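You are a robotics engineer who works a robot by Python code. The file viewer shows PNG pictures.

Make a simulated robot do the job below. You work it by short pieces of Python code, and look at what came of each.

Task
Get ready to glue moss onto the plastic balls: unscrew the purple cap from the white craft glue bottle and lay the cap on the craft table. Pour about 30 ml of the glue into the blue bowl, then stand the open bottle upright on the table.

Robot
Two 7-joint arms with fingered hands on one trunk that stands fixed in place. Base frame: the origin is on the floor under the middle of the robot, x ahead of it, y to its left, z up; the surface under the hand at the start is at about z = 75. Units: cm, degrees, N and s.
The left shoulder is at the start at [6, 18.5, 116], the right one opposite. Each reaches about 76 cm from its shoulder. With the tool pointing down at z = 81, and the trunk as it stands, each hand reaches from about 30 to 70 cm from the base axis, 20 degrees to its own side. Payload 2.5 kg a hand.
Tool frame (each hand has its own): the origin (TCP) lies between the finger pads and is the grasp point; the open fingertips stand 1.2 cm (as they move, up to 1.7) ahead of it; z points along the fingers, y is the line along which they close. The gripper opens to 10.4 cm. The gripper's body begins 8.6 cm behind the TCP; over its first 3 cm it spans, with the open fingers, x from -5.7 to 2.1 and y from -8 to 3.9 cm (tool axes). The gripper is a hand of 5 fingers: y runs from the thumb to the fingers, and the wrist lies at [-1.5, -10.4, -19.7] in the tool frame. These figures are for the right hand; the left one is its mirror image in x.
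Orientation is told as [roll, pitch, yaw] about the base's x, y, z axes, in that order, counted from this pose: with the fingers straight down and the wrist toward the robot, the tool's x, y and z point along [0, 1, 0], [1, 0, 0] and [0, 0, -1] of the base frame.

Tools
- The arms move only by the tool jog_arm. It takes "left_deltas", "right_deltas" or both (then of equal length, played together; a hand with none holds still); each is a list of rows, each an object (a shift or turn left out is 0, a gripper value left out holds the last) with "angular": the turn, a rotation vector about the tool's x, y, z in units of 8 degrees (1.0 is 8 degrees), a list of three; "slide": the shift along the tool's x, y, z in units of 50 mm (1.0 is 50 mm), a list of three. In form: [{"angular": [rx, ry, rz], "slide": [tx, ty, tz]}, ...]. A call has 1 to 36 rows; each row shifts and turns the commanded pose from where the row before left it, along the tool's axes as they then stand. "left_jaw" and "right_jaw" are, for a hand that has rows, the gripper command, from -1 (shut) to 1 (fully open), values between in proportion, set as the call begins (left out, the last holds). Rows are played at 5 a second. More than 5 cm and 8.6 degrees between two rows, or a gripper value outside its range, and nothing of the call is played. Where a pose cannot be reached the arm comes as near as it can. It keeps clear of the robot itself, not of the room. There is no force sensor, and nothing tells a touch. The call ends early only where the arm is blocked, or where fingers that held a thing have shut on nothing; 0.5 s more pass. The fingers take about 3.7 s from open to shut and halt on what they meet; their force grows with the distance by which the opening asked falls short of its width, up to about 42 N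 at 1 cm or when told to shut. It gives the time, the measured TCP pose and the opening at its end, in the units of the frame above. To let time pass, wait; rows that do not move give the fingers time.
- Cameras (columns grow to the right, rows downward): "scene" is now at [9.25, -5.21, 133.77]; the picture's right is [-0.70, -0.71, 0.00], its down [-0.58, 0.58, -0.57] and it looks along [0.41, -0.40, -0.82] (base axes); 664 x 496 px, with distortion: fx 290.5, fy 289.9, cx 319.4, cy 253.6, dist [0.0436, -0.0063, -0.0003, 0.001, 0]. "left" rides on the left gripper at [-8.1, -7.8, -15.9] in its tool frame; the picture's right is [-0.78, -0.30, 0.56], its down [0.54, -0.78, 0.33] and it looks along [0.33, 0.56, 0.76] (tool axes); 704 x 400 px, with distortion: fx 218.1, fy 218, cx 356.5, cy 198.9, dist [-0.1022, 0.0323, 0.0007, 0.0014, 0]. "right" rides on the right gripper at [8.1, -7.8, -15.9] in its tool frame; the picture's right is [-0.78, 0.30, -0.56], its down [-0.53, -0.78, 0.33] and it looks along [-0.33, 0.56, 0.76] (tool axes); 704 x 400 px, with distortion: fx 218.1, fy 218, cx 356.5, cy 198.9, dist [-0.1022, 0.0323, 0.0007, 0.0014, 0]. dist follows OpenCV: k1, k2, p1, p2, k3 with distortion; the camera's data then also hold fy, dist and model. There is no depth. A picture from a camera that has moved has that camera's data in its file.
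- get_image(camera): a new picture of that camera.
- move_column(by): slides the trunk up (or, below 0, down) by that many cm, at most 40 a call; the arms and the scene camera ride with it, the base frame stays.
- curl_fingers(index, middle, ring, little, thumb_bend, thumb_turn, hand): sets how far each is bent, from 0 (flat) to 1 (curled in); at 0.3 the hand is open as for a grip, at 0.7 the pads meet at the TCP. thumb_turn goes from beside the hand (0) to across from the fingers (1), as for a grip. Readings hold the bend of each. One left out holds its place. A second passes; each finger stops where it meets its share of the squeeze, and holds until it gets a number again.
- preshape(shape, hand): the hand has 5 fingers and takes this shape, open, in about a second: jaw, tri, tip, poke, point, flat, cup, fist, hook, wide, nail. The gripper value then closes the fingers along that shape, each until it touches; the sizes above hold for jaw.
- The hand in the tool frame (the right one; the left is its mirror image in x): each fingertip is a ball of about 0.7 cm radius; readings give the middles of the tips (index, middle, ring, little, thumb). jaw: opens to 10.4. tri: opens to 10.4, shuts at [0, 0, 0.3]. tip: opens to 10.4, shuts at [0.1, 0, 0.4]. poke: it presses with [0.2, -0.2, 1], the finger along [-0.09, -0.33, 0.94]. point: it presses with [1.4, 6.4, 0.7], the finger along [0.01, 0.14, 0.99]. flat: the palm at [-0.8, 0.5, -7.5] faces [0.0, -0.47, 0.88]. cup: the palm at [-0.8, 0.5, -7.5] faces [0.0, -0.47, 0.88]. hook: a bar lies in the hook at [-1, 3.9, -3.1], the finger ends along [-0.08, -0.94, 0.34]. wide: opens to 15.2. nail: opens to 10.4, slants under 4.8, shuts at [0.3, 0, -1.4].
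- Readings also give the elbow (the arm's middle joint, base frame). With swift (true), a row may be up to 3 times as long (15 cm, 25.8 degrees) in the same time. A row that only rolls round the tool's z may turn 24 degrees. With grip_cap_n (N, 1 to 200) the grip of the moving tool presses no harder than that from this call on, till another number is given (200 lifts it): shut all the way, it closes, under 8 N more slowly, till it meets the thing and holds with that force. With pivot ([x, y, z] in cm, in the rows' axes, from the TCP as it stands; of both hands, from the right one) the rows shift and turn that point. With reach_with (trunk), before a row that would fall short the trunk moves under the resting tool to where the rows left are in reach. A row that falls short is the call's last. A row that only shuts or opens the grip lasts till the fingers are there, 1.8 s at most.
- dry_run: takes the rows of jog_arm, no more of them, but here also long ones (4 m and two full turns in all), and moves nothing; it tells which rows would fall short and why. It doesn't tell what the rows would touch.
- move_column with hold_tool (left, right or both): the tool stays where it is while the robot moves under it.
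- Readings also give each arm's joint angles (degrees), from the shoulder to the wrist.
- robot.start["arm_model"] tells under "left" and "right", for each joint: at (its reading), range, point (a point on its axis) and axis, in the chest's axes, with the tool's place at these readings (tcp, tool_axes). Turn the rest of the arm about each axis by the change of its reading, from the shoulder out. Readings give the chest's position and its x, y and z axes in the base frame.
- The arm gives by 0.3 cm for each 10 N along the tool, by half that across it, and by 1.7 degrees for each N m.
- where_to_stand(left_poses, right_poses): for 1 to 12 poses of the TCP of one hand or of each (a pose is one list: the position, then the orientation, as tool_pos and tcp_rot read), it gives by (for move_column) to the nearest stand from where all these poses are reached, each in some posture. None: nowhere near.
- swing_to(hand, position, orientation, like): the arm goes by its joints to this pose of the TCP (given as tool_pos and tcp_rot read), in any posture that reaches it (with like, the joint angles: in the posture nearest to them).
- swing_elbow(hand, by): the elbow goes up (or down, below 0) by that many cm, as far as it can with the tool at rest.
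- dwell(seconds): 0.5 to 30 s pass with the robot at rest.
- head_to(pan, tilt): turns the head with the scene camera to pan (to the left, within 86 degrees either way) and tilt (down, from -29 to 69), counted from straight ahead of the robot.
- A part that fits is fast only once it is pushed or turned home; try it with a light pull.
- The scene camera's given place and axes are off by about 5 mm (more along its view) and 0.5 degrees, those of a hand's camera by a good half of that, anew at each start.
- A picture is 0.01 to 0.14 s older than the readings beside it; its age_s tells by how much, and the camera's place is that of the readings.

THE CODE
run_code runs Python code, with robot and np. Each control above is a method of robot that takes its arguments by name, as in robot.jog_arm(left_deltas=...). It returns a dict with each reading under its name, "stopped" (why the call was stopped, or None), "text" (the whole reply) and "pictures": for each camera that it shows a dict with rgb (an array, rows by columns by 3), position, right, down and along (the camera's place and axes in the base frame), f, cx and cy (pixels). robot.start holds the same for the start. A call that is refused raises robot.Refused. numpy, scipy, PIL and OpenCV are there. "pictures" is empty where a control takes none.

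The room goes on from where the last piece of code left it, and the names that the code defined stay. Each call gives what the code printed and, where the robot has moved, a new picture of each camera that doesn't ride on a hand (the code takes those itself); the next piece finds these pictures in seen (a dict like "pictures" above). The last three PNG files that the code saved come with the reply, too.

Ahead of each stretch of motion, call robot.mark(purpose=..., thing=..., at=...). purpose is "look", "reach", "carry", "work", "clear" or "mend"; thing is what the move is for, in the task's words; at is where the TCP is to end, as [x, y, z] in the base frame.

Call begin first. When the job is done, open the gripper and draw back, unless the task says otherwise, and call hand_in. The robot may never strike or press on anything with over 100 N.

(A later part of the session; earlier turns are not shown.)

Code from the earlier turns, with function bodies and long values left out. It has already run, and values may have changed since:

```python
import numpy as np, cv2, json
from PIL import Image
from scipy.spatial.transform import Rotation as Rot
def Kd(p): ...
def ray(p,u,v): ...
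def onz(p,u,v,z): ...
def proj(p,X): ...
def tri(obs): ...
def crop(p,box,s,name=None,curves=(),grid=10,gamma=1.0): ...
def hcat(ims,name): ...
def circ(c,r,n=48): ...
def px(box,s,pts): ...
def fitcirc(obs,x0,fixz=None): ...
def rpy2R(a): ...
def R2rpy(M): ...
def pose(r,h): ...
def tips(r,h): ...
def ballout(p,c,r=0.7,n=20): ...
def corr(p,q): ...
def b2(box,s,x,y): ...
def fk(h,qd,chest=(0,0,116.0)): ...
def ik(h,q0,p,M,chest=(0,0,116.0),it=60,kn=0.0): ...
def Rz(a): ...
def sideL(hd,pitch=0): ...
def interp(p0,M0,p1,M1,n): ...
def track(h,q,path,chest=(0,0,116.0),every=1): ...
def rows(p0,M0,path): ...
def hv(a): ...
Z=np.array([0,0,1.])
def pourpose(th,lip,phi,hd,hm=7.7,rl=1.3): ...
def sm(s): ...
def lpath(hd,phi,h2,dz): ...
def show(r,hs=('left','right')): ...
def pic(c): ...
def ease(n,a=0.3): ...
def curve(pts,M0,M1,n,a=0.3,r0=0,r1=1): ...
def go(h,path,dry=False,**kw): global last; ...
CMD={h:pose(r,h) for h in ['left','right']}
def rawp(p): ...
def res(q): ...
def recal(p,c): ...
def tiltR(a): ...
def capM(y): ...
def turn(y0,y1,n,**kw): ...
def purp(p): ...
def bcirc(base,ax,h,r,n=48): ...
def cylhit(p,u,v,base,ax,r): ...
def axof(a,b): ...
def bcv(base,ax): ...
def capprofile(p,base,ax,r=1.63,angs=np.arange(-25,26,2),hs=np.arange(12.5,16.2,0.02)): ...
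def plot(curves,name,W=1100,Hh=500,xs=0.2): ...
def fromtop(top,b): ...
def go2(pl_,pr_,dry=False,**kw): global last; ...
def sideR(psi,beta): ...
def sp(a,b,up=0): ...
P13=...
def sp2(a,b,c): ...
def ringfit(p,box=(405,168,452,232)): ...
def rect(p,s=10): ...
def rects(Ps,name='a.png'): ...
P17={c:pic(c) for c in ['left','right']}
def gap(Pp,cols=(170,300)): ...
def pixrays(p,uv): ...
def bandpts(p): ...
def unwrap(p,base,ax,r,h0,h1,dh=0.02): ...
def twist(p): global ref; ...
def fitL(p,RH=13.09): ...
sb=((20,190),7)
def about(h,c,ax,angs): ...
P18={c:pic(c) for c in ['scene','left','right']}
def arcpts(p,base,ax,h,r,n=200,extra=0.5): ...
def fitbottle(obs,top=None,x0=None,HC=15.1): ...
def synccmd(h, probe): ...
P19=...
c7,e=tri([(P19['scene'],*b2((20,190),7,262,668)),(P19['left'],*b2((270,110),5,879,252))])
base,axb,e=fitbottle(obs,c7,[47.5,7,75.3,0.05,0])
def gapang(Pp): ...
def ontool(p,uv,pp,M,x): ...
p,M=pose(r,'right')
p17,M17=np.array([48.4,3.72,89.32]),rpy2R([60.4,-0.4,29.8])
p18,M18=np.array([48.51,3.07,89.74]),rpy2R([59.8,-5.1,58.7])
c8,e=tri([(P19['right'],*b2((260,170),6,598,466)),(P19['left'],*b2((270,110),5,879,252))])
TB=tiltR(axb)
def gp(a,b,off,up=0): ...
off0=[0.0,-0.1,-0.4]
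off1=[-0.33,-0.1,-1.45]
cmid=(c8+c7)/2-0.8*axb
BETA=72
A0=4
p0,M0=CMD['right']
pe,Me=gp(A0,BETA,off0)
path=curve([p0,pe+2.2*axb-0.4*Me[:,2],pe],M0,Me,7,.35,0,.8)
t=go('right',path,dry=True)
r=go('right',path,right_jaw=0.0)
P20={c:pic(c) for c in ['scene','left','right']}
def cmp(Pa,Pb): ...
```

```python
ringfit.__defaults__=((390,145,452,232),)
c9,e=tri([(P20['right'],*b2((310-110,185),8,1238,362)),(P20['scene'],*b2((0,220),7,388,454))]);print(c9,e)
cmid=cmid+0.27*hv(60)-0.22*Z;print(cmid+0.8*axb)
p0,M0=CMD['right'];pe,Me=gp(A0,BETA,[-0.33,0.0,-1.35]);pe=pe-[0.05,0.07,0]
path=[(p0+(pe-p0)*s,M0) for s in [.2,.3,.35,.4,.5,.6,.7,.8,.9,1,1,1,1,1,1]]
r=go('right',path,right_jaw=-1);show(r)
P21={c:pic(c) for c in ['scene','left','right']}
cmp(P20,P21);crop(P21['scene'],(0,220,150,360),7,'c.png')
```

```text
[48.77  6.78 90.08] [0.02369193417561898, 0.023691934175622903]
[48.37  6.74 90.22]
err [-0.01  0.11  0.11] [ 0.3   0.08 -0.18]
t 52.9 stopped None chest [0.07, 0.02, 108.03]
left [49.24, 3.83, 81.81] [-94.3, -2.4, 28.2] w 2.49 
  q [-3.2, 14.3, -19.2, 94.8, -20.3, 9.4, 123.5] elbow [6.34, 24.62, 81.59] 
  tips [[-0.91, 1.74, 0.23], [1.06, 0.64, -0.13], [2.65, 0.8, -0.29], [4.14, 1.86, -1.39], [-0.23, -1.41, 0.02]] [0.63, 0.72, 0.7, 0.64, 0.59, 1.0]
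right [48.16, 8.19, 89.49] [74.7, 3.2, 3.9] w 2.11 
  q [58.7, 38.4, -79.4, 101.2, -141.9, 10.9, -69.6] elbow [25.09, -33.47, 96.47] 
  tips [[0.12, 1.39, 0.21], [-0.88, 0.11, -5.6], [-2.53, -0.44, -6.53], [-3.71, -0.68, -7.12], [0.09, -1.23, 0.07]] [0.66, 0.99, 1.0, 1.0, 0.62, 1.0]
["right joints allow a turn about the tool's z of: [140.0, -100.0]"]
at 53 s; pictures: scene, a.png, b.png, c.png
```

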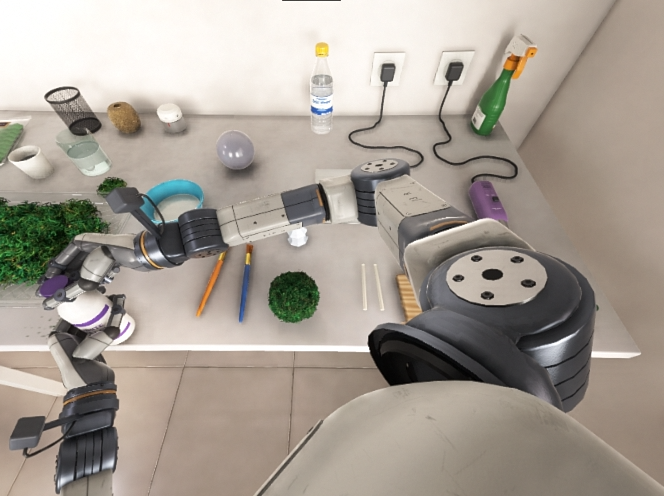

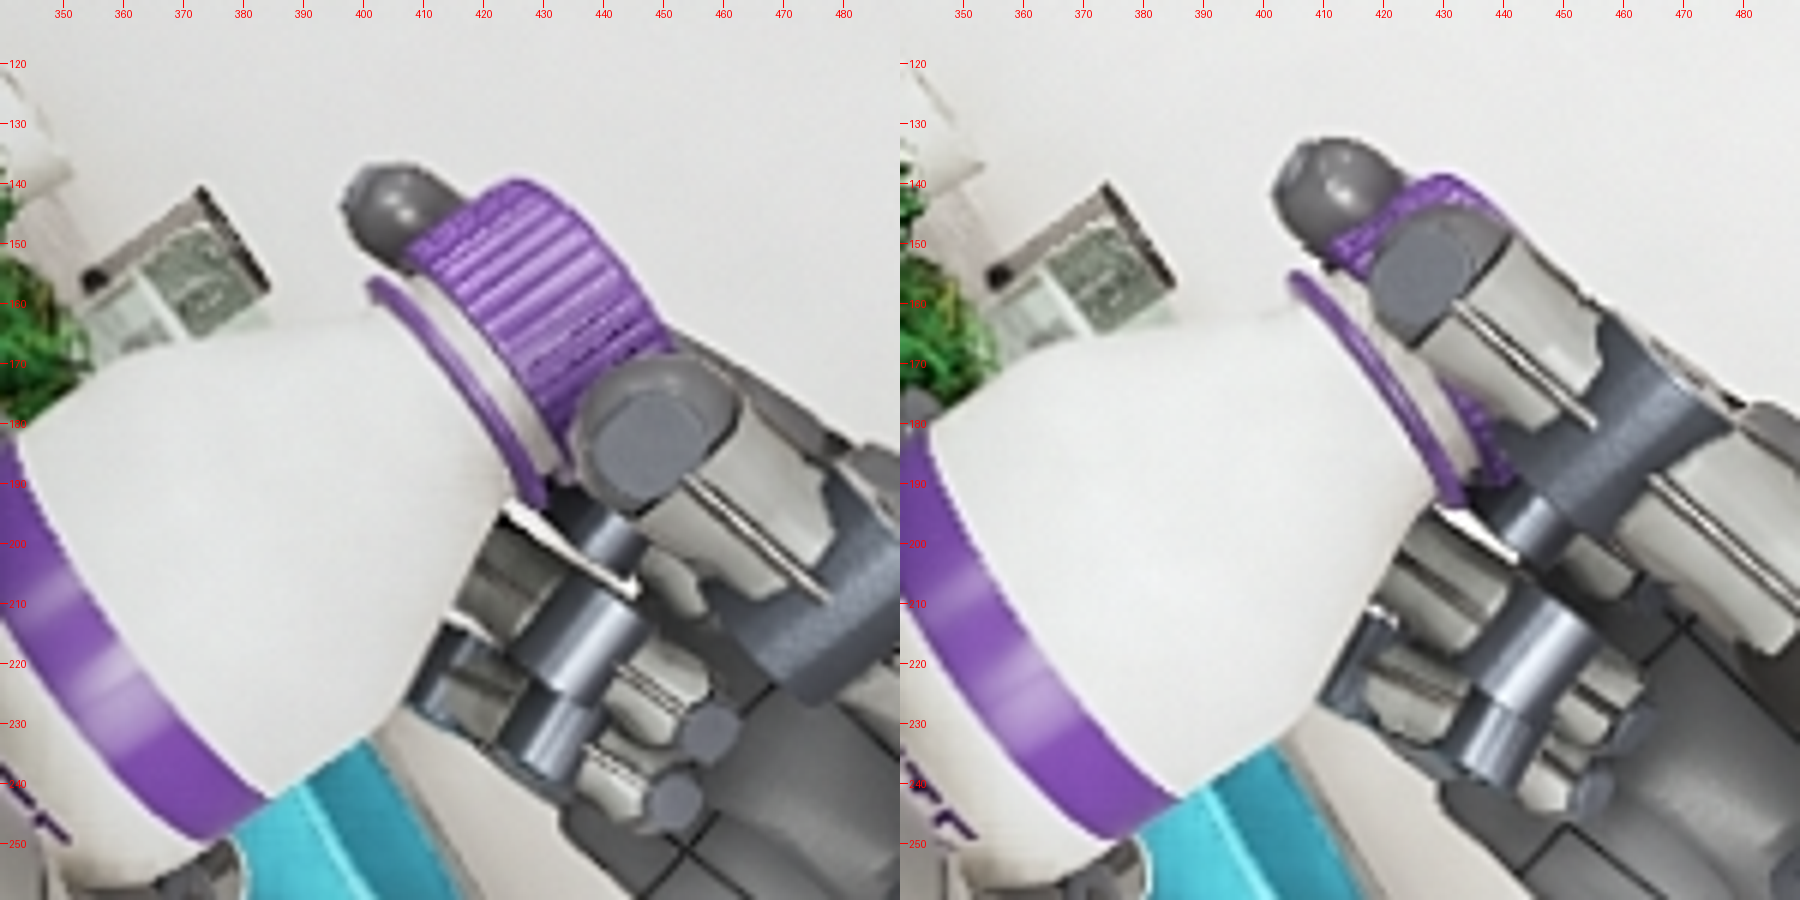

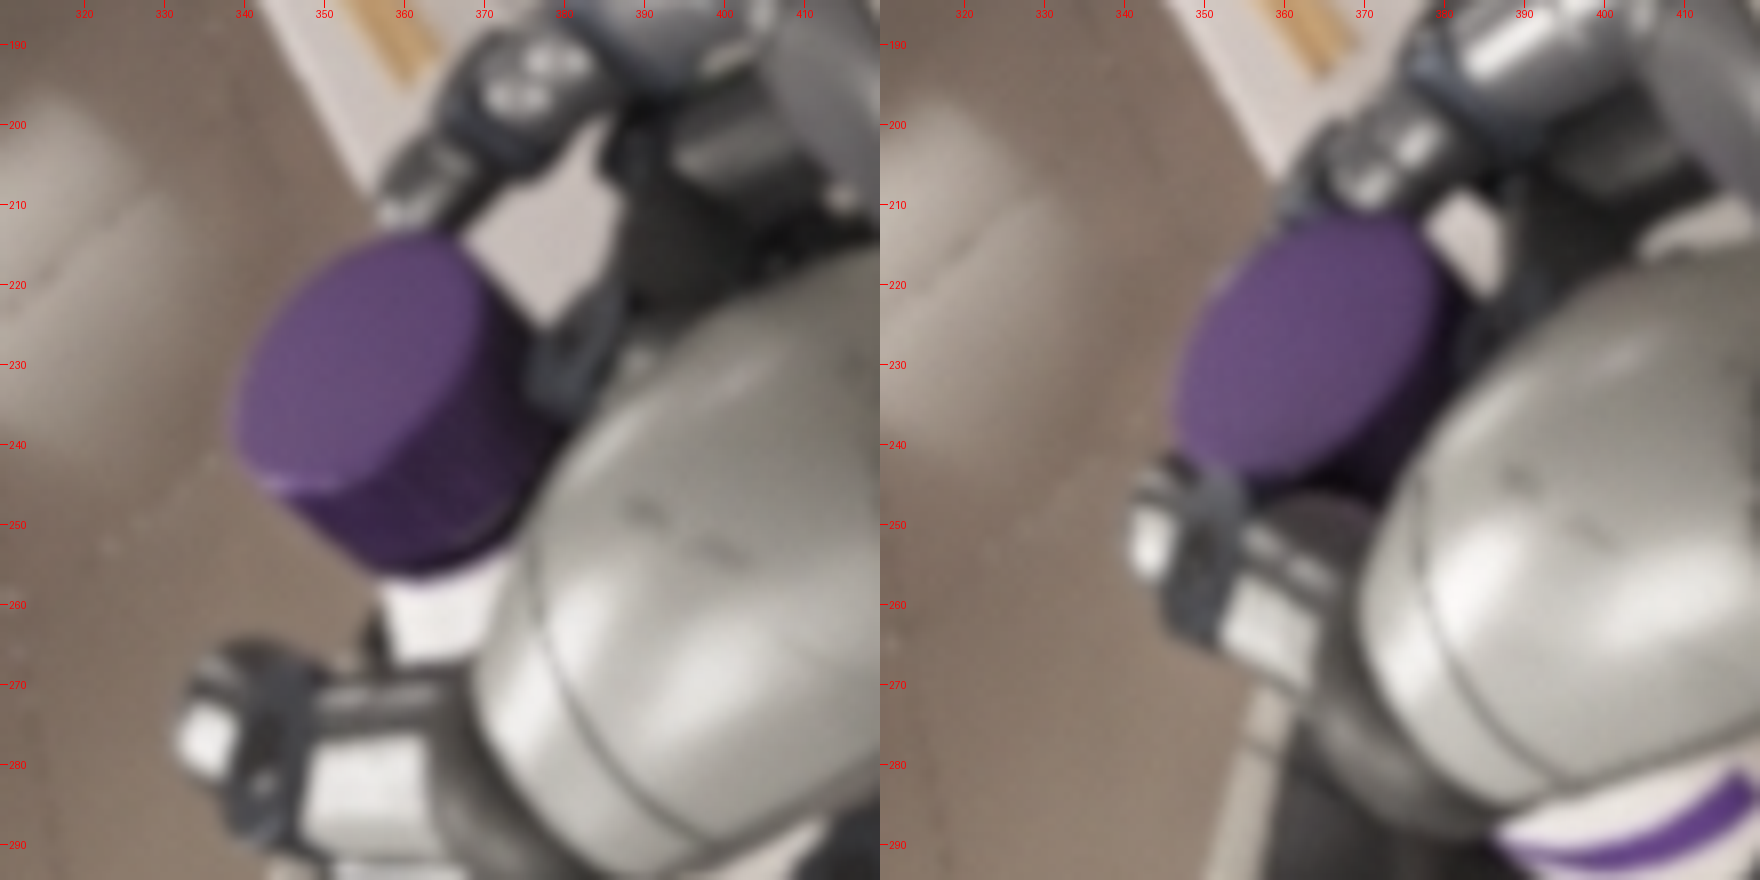

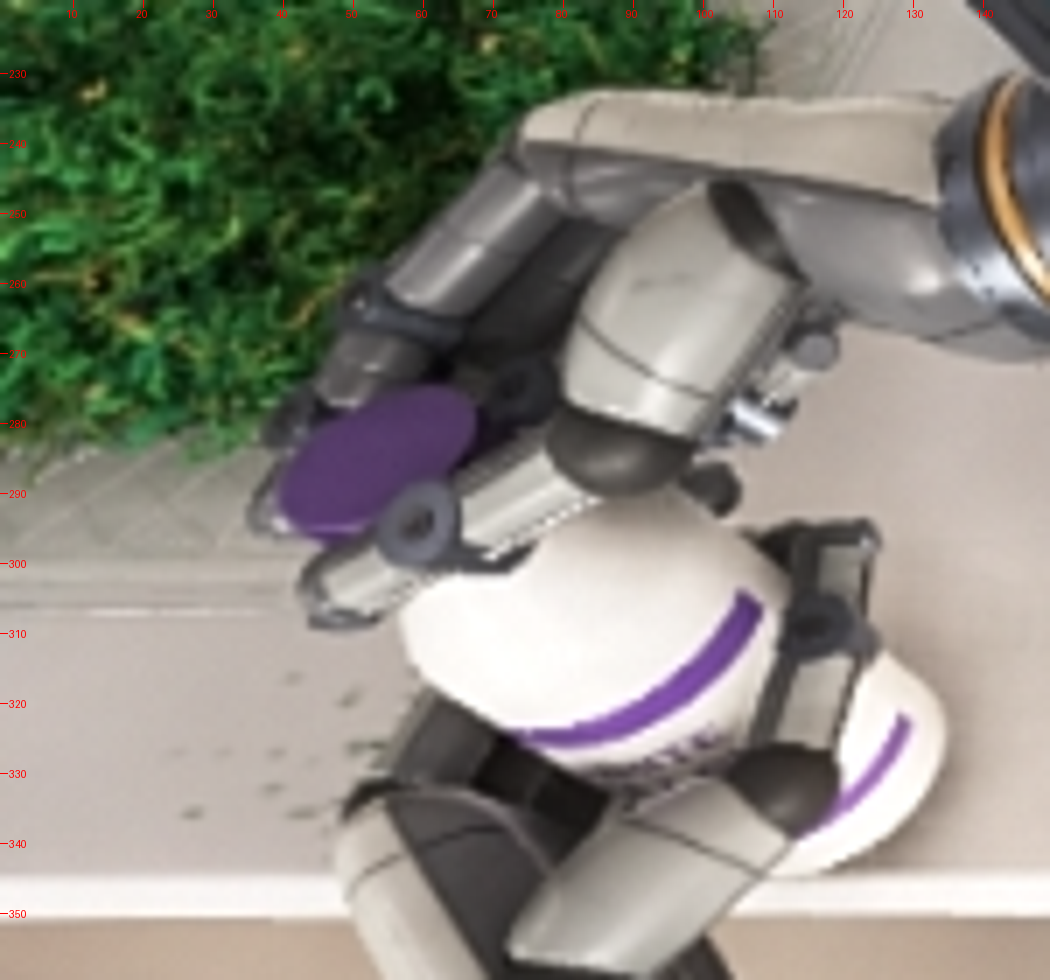

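```python
p0,M0=CMD['right'];piv=p0+M0@np.array([-0.33,0.12,-1.4])
path=about('right',piv,axb,31.5*ease(7,.3))
t=go('right',path,dry=True);print(t)
robot.mark(purpose='work',thing='purple cap',at=path[-1][0].round(1).tolist())
r=go('right',path);show(r)
P22={c:pic(c) for c in ['scene','left','right']}
cmp(P21,P22);hcat([crop(P21['scene'],(0,220,150,360),6),crop(P22['scene'],(0,220,150,360),6)],'b.png');rects([P19,P20,P21,P22],'c.png')
```

```text
max step 0.16115472831310634 6.422330097087384
every row is in reach
right fingertips at the last pose, as now bent (base frame): [[48.5, 8.8, 89.5], [50.8, 3.3, 90.0], [51.1, 1.9, 88.6], [51.5, 1.1, 87.6], [46.4, 7.2, 89.6]]
err [-0.25  0.25  0.23] [ 0.33  0.07 -1.35]
t 55.4 stopped None chest [0.07, 0.03, 108.03]
left [49.36, 3.66, 81.77] [-93.9, -2.2, 29.1] w 2.46 
  q [-3.5, 13.4, -19.0, 95.5, -20.8, 8.0, 122.8] elbow [6.13, 24.05, 81.63] 
  tips [[-1.17, 1.81, 0.19], [1.02, 0.43, -0.21], [2.73, 0.91, -0.11], [3.97, 1.91, -1.31], [-0.29, -1.53, -0.01]] [0.64, 0.72, 0.7, 0.64, 0.58, 0.99]
right [47.21, 8.01, 89.64] [76.0, 1.3, 34.2] w 1.86 
  q [91.9, 20.5, -130.2, 67.6, -143.4, -47.8, -44.5] elbow [31.66, -26.58, 107.55] 
  tips [[0.16, 1.01, 0.08], [-0.83, -0.28, -6.28], [-2.48, -0.45, -6.61], [-3.71, -0.68, -7.12], [0.4, -1.36, 0.08]] [0.7, 1.0, 1.0, 1.0, 0.62, 1.0]
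["right joints allow a turn about the tool's z of: [50.0, -40.0]"]
[47.75  6.86 88.45] 149.9
[47.47  7.24 88.23] 150.5
[47.49  7.29 88.52] 150.1
[47.08  7.09 88.73] 150.2
at 55 s; pictures: scene, a.png, b.png, c.png
```

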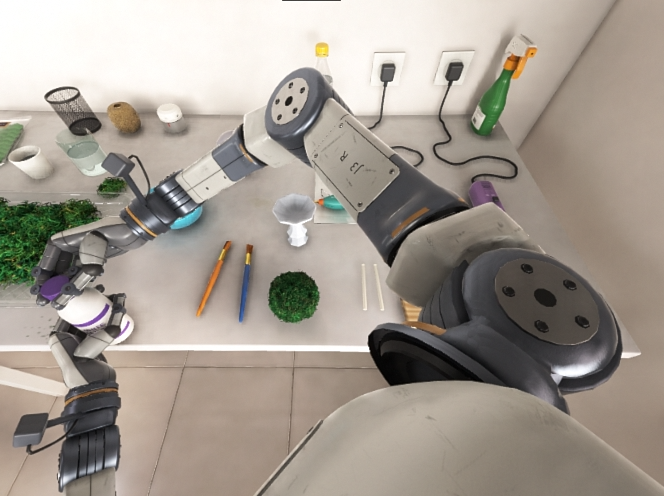

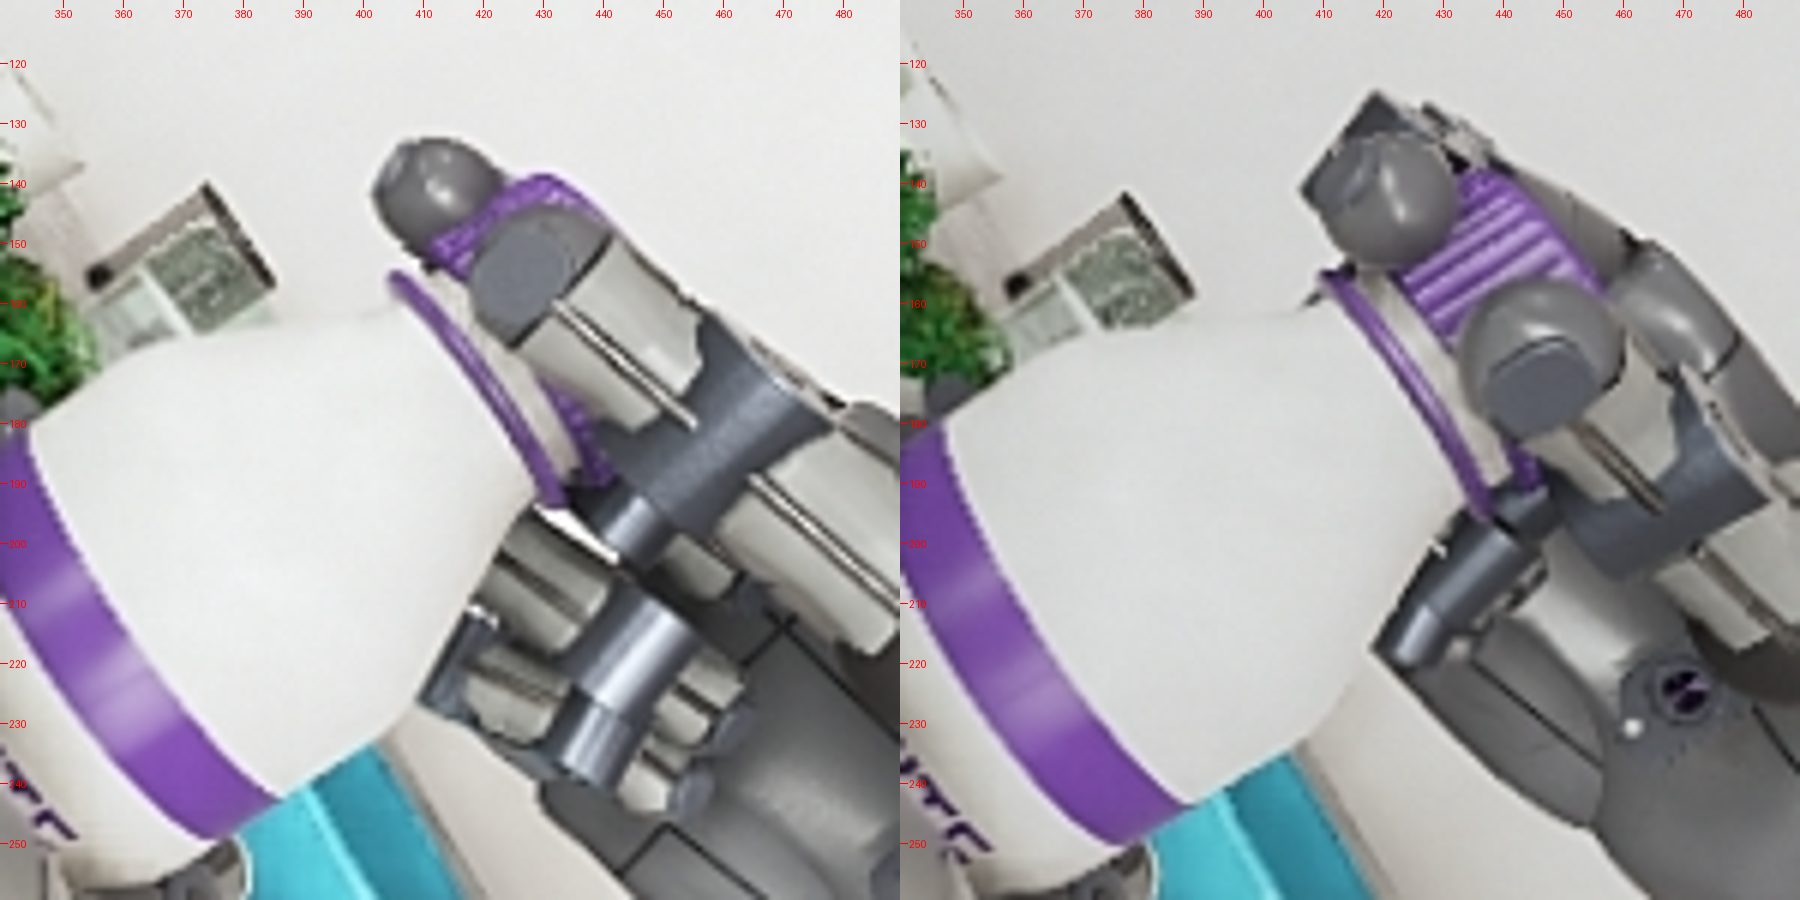

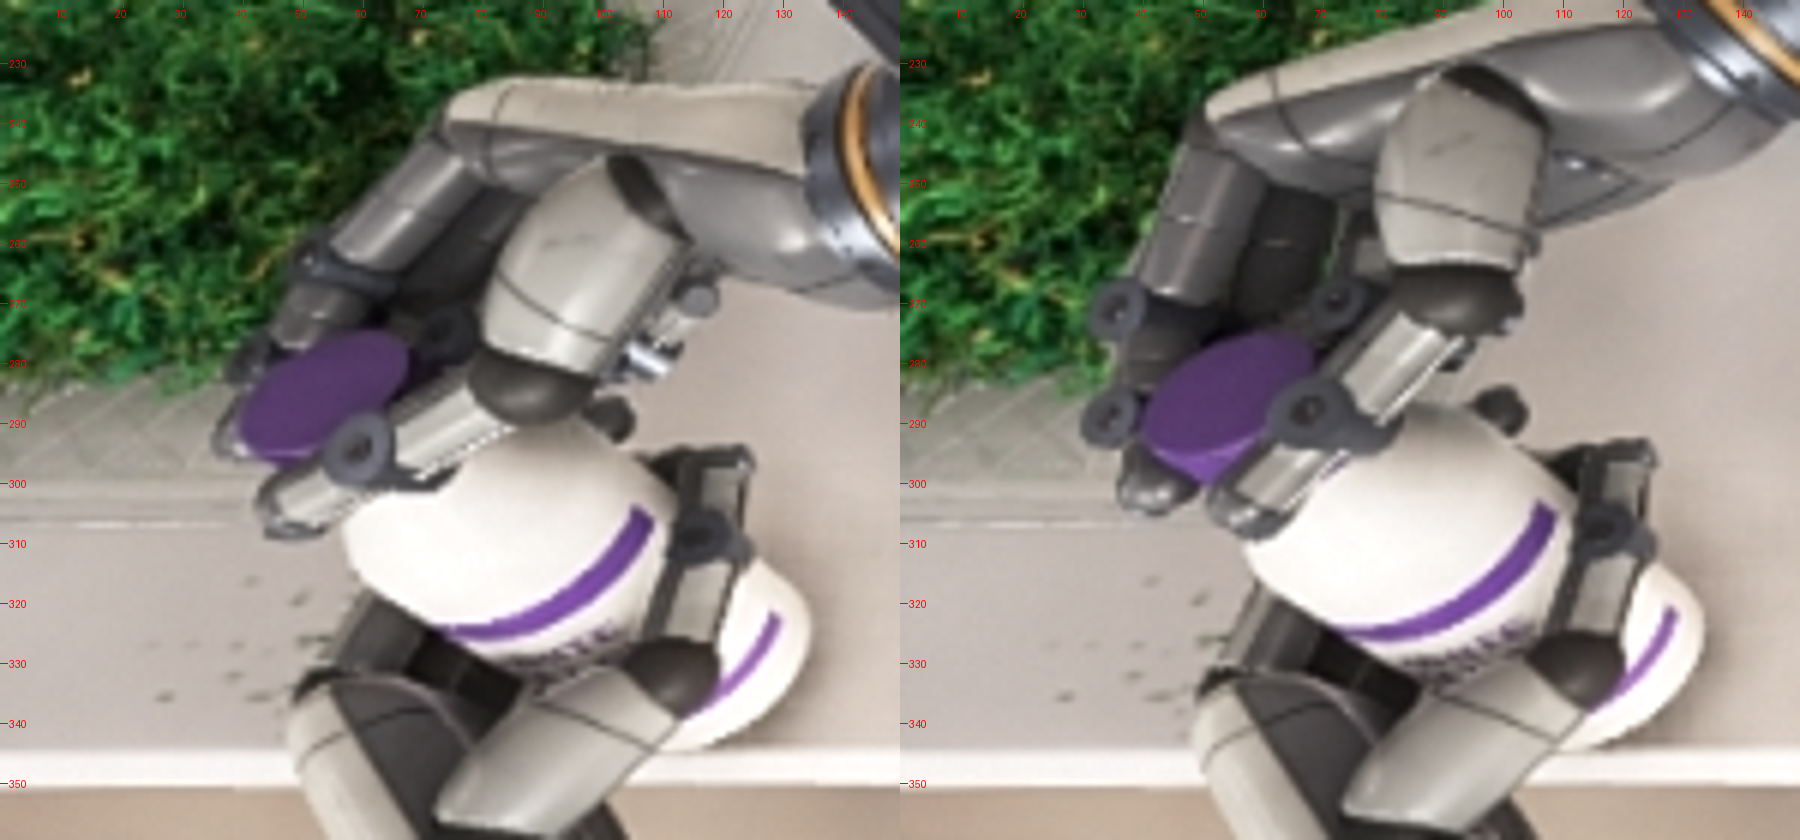

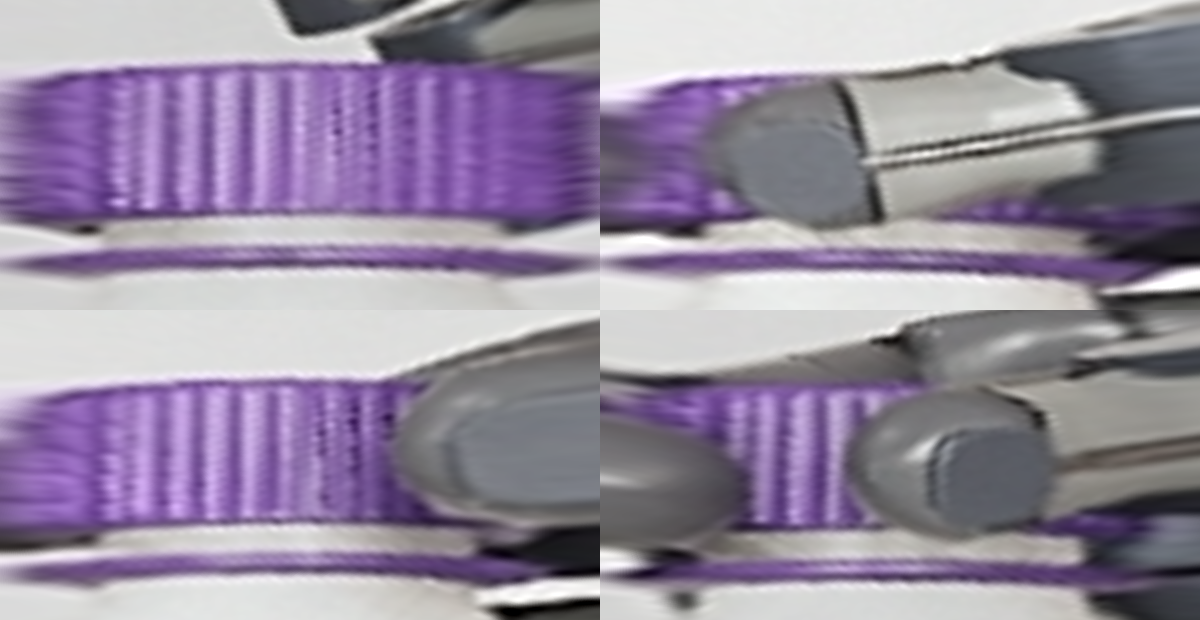

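```python
p0,M0=CMD['right'];piv=p0+M0@np.array([-0.33,0.05,-1.55])
path=about('right',piv,axb,13.5*np.array([.25,.7,1]))
t=go('right',path,dry=True);print(t)
if t.startswith('every'):
    r=go('right',path);show(r)
    P23={c:pic(c) for c in ['scene','left','right']}
    hcat([crop(P22['left'],(300,110,480,280),5),crop(P23['left'],(300,110,480,280),5)],'a.png');hcat([crop(P22['scene'],(0,220,150,360),6),crop(P23['scene'],(0,220,150,360),6)],'b.png');rects([P20,P22,P23,P19,P21,P13],'c.png')
```

```text
max step 0.1671190781042842 6.075
every row is in reach
right fingertips at the last pose, as now bent (base frame): [[47.8, 8.4, 89.6], [51.8, 3.3, 90.2], [52.2, 2.7, 88.6], [52.7, 2.0, 87.6], [46.2, 6.7, 89.7]]
err [0.07 0.24 0.07] [-0.2   0.03 -1.72]
t 56.5 stopped None chest [0.07, 0.02, 108.03]
left [49.42, 3.44, 81.81] [-93.7, -2.3, 29.3] w 2.42 
  q [-3.7, 13.1, -19.0, 95.9, -20.9, 7.4, 122.6] elbow [6.36, 23.93, 81.61] 
  tips [[-0.99, 1.8, 0.25], [1.02, 0.43, -0.21], [2.7, 1.29, -0.04], [4.26, 1.61, -1.39], [-0.2, -1.41, 0.02]] [0.63, 0.72, 0.66, 0.66, 0.59, 1.0]
right [47.26, 7.74, 89.48] [75.8, 0.7, 47.3] w 1.82 
  q [86.2, 8.6, -133.0, 40.4, -149.6, -71.8, -35.8] elbow [32.57, -21.33, 105.16] 
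  tips [[0.16, 1.01, 0.08], [-0.83, -0.28, -6.28], [-2.48, -0.45, -6.61], [-3.71, -0.68, -7.12], [0.39, -1.34, 0.12]] [0.7, 1.0, 1.0, 1.0, 0.62, 0.99]
["right joints allow a turn about the tool's z of: [50.0, -10.0]"]
[47.47  7.24 88.23] 150.5
[47.08  7.09 88.73] 150.2
[47.47  7.08 88.59] 151.5
[47.75  6.86 88.45] 149.9
[47.49  7.29 88.52] 150.1
[48.37  4.41 87.9 ] 144.2
at 57 s; pictures: scene, a.png, b.png, c.png
```

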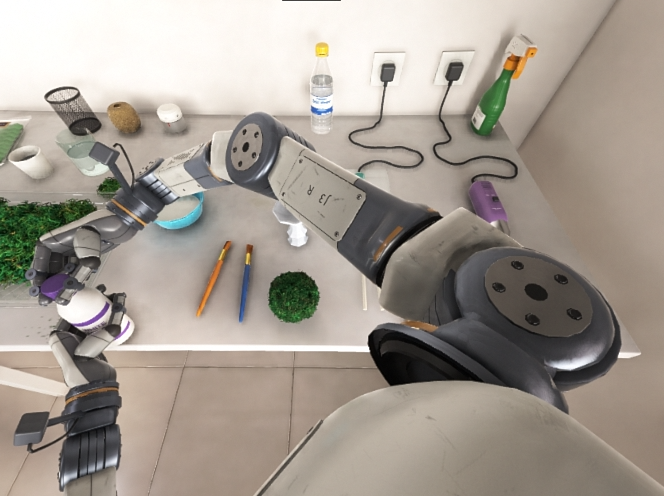

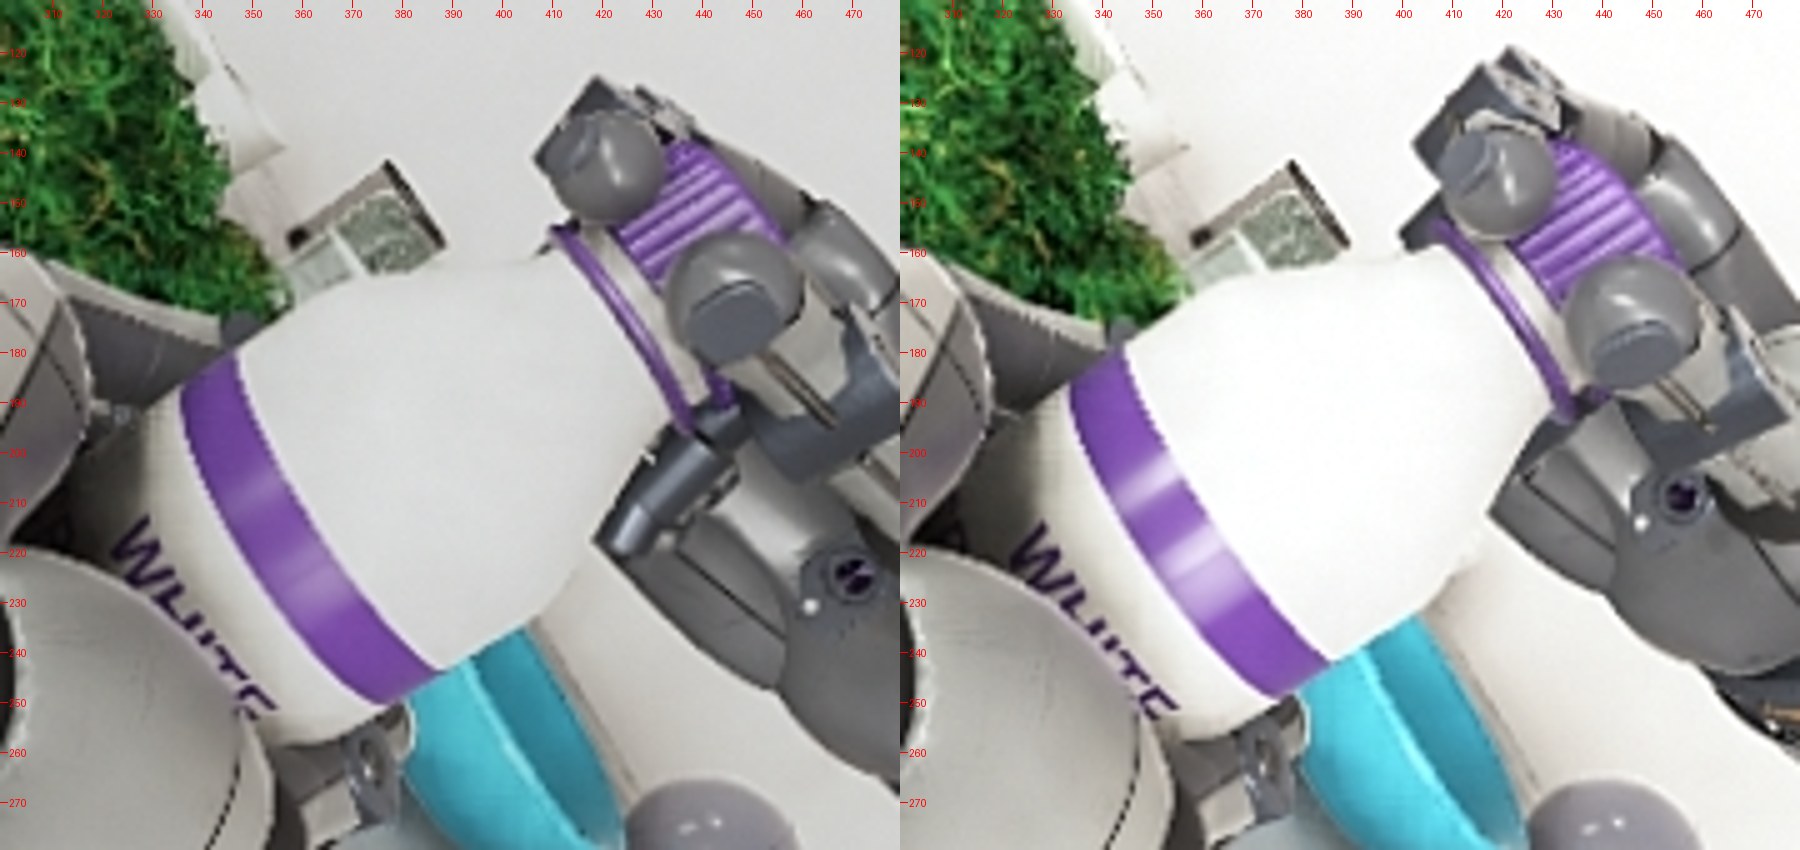

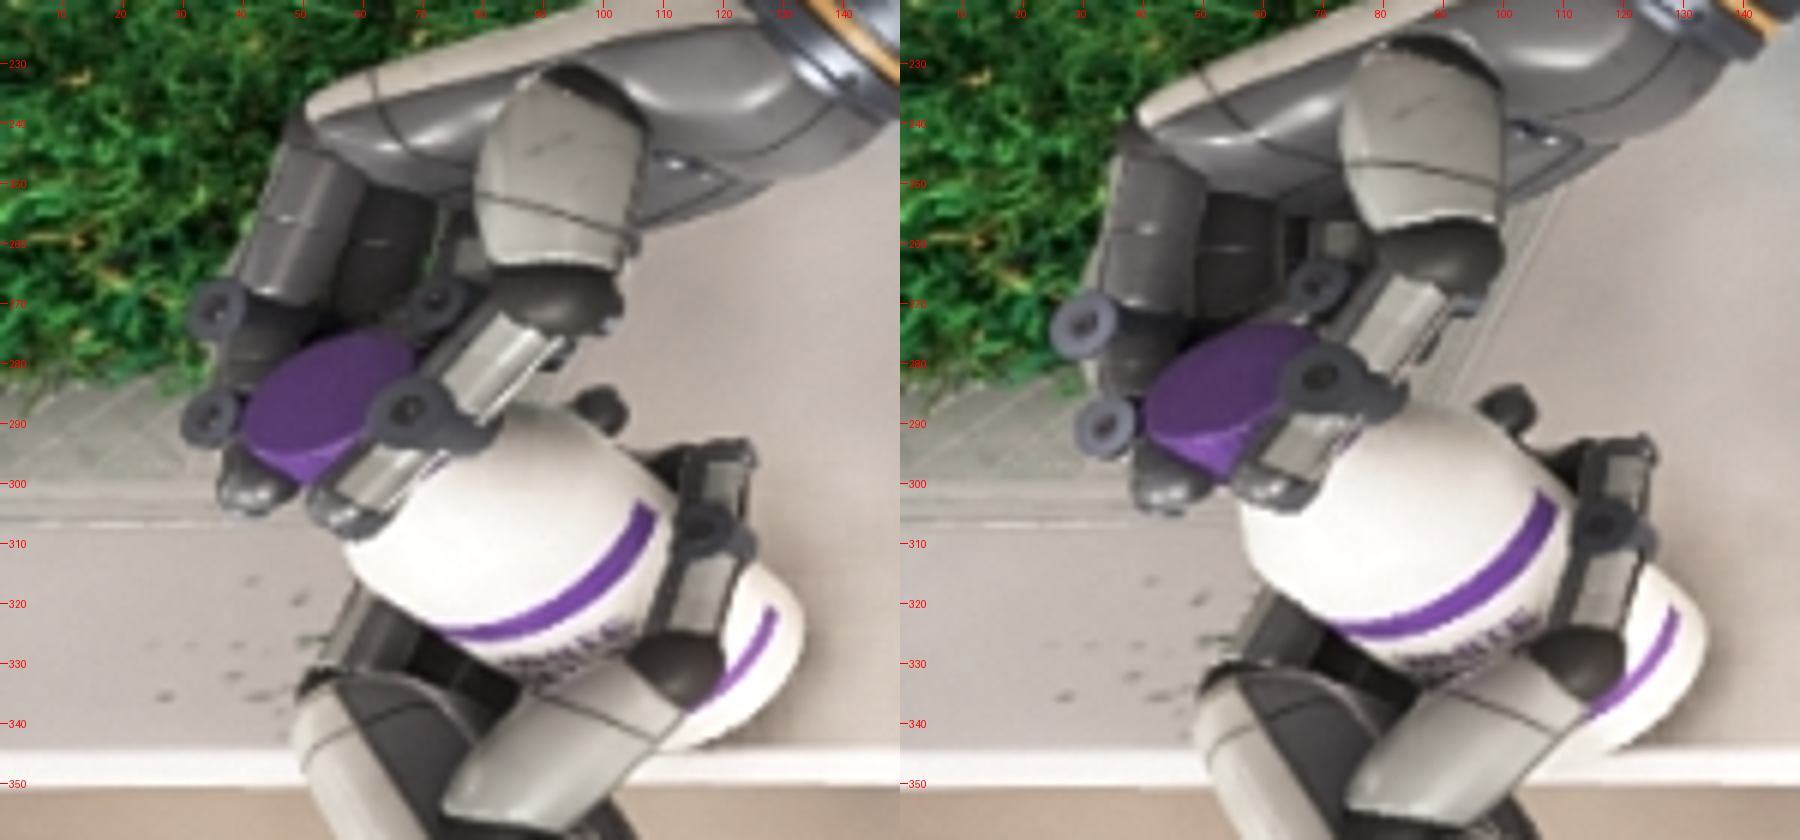

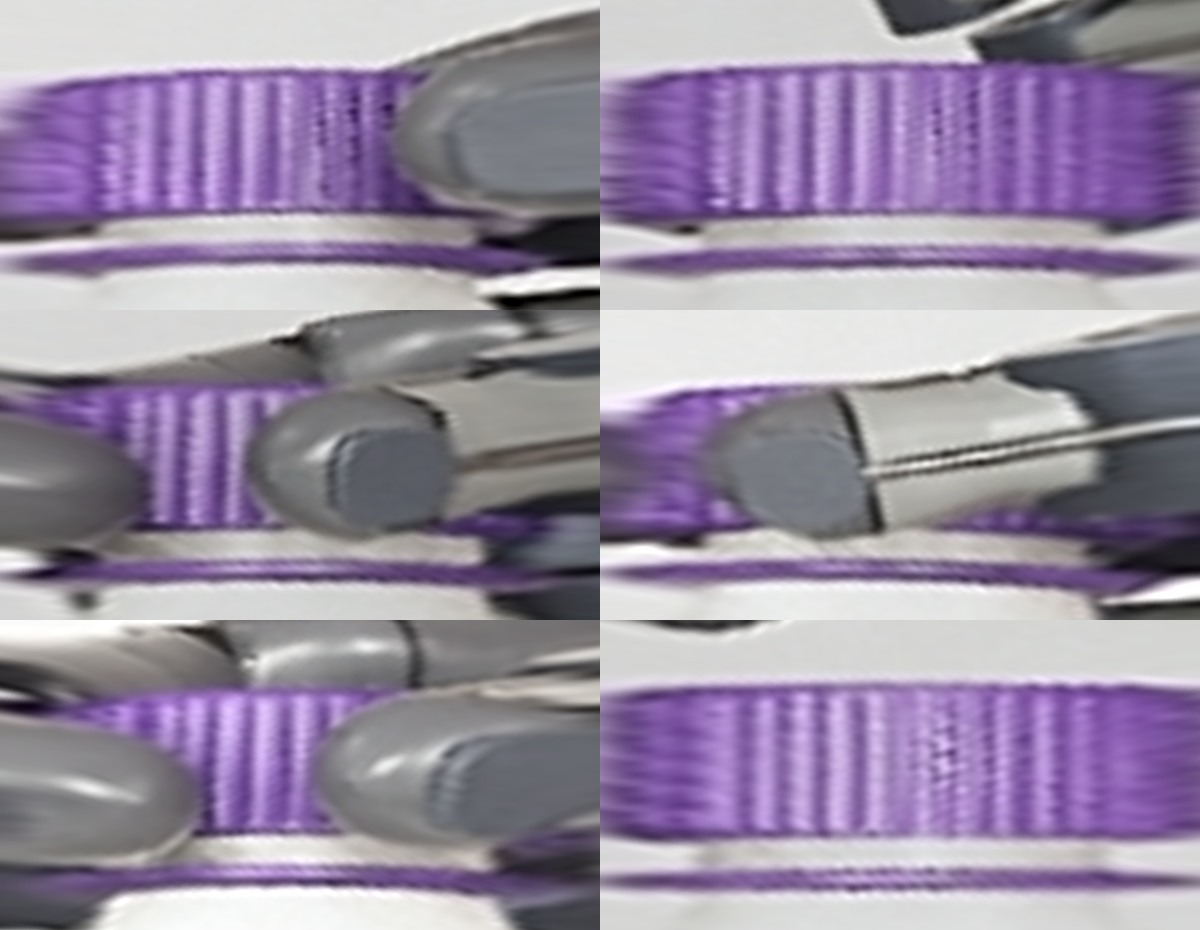

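```python
def ortho(p,c,ax,w=2.3,h0=-1.0,h1=2.4,s=160):
    v=np.array(p['position'])-c;v/=np.linalg.norm(v);ww=np.cross(ax,v);ww/=np.linalg.norm(ww);up=np.cross(v,ww)
    X=c+np.arange(h1,h0,-1/s)[:,None,None]*up+np.arange(-w,w,1/s)[None,:,None]*ww
    uv=proj(p,X.reshape(-1,3)).reshape(X.shape[0],X.shape[1],2).astype(np.float32)
    return cv2.remap(p['rgb'],uv[...,0],uv[...,1],cv2.INTER_CUBIC)
ims=[];im2=[]
for Pp in [P19,P20,P21,P22,P23]:
    c=rect(Pp['left'])[1];o=np.array(Pp['left']['position']);c=o+(c-o)/np.linalg.norm(c-o)*15.9
    ims.append(ortho(Pp['left'],c,axb));im2.append(ortho(Pp['left'],c,axb,3.3,-8.2,2.2,70))
Image.fromarray(np.vstack([np.hstack(ims[0:2]),np.hstack(ims[3:5])])).save('a.png')
Image.fromarray(np.hstack(im2[1:])).save('b.png')
```

```text
at 57 s; pictures: a.png, b.png
```

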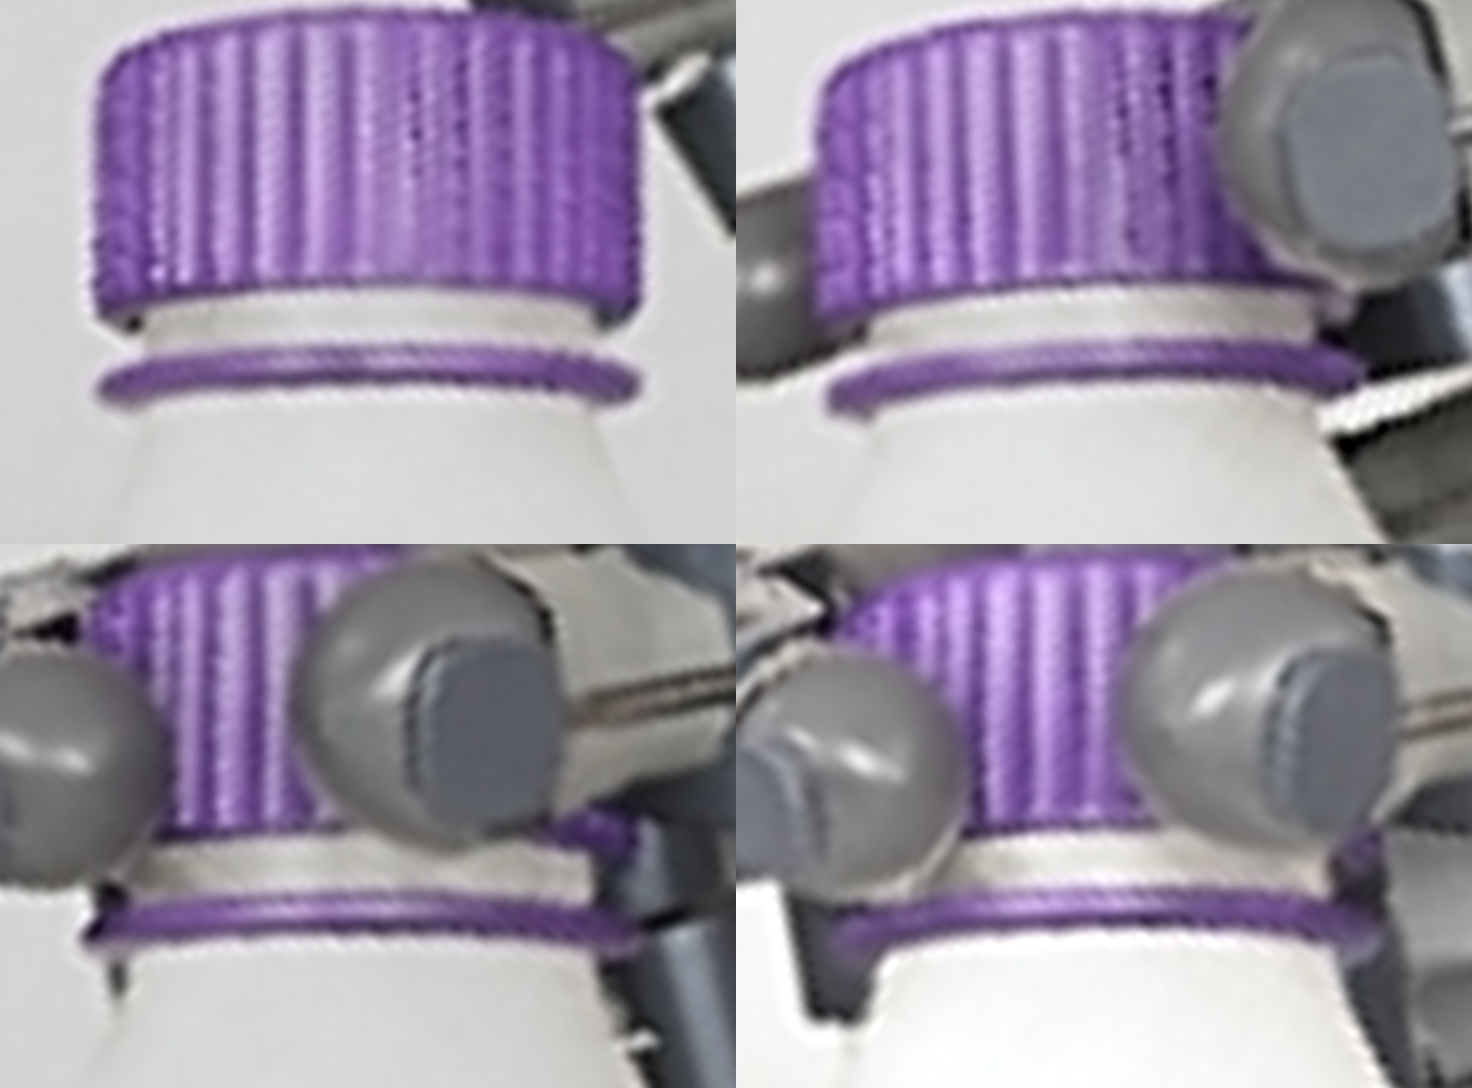

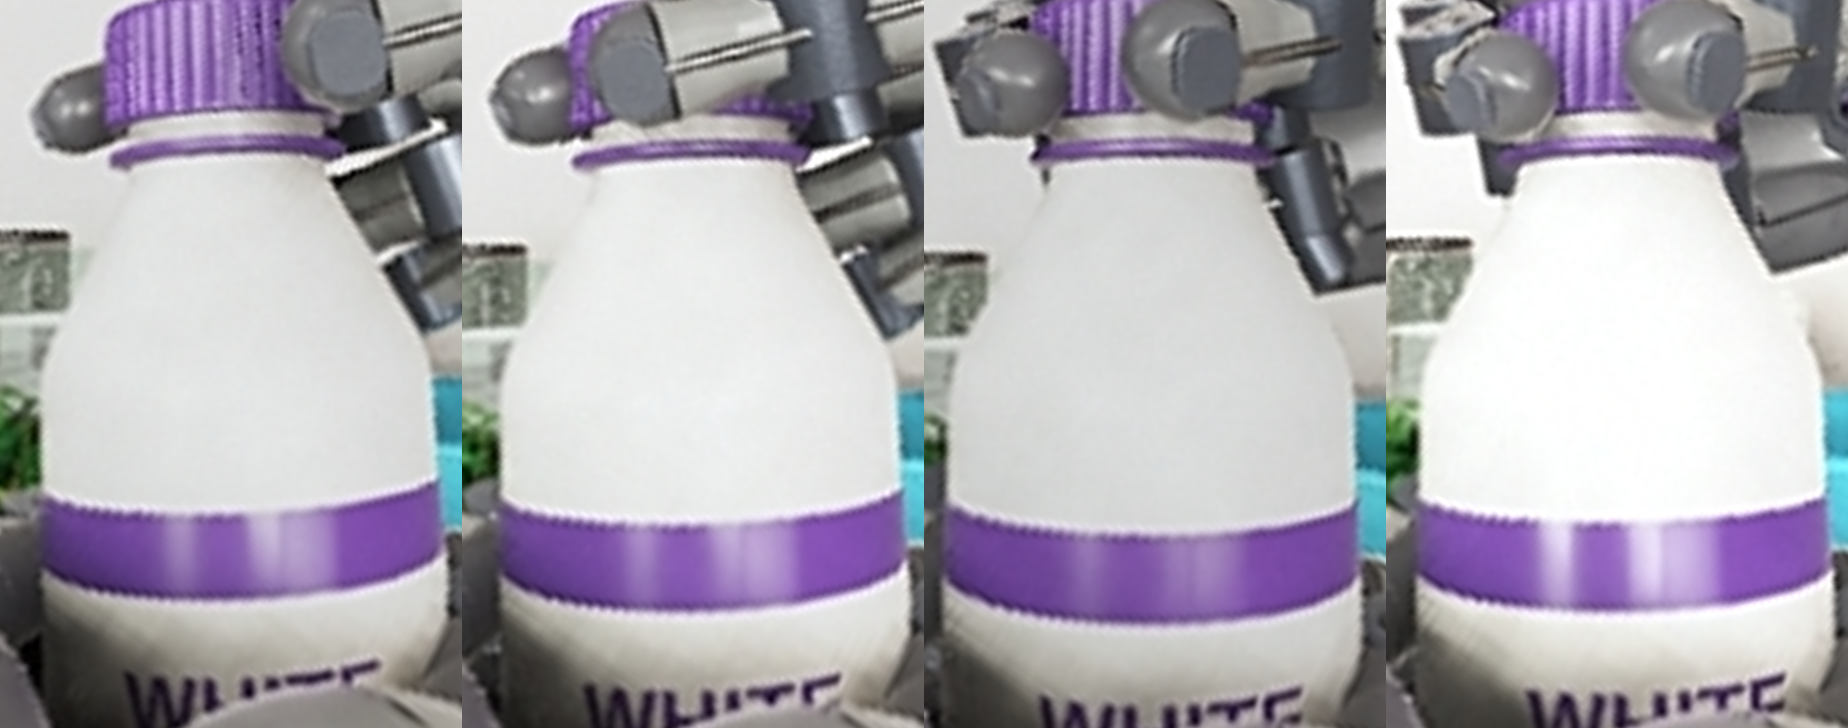

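```python
r=robot.dwell(seconds=0.8);last=r;show(r)
def errs(r):
    for h in CMD:
        p,M=pose(r,h);print('err',h,p-CMD[h][0],np.degrees(Rot.from_matrix(M@CMD[h][1].T).as_rotvec()))
errs(r)
P24={c:pic(c) for c in ['scene','left','right']}
def orthos(Ps,name='a.png'):
    im2=[]
    for Pp in Ps:
        c=rect(Pp['left'])[1];o=np.array(Pp['left']['position']);c=o+(c-o)/np.linalg.norm(c-o)*15.9
        im2.append(ortho(Pp['left'],c,axb,3.2,-8.6,2.8,int(min(110,290/len(Ps)))))
    Image.fromarray(np.hstack(im2)).save(name)
orthos([P23,P24])
d=np.abs(P24['left']['rgb'].astype(float)/P24['left']['rgb'].mean()-P23['left']['rgb']/P23['left']['rgb'].mean()).mean(2)
Image.fromarray(np.clip(d[110:280,300:480]*600,0,255).astype(np.uint8)).resize((900,850)).save('b.png')
```

```text
t 57.3 stopped None chest [0.07, 0.02, 108.03]
left [49.24, 3.53, 82.18] [-93.9, -3.5, 29.2] w 2.35 
  q [-3.8, 12.7, -18.5, 95.6, -21.3, 8.7, 121.9] elbow [5.95, 23.53, 81.49] 
  tips [[-0.21, 1.62, 0.05], [1.02, 0.43, -0.21], [2.7, 1.29, -0.04], [4.24, 1.36, -1.39], [0.1, -1.39, 0.05]] [0.66, 0.72, 0.66, 0.68, 0.59, 1.0]
right [47.2, 7.68, 89.34] [76.3, 0.9, 47.7] w 1.82 
  q [85.6, 8.1, -133.1, 39.1, -149.6, -72.8, -35.3] elbow [32.89, -21.14, 104.53] 
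  tips [[0.16, 1.01, 0.08], [-0.83, -0.28, -6.28], [-2.48, -0.45, -6.61], [-3.71, -0.68, -7.12], [0.39, -1.34, 0.12]] [0.7, 1.0, 1.0, 1.0, 0.62, 0.99]
err left [ 0.06 -0.18  0.38] [ 0.71 -0.19  0.96]
err right [ 0.01  0.18 -0.07] [-0.02  0.53 -1.32]
at 57 s; pictures: scene, a.png, b.png
```

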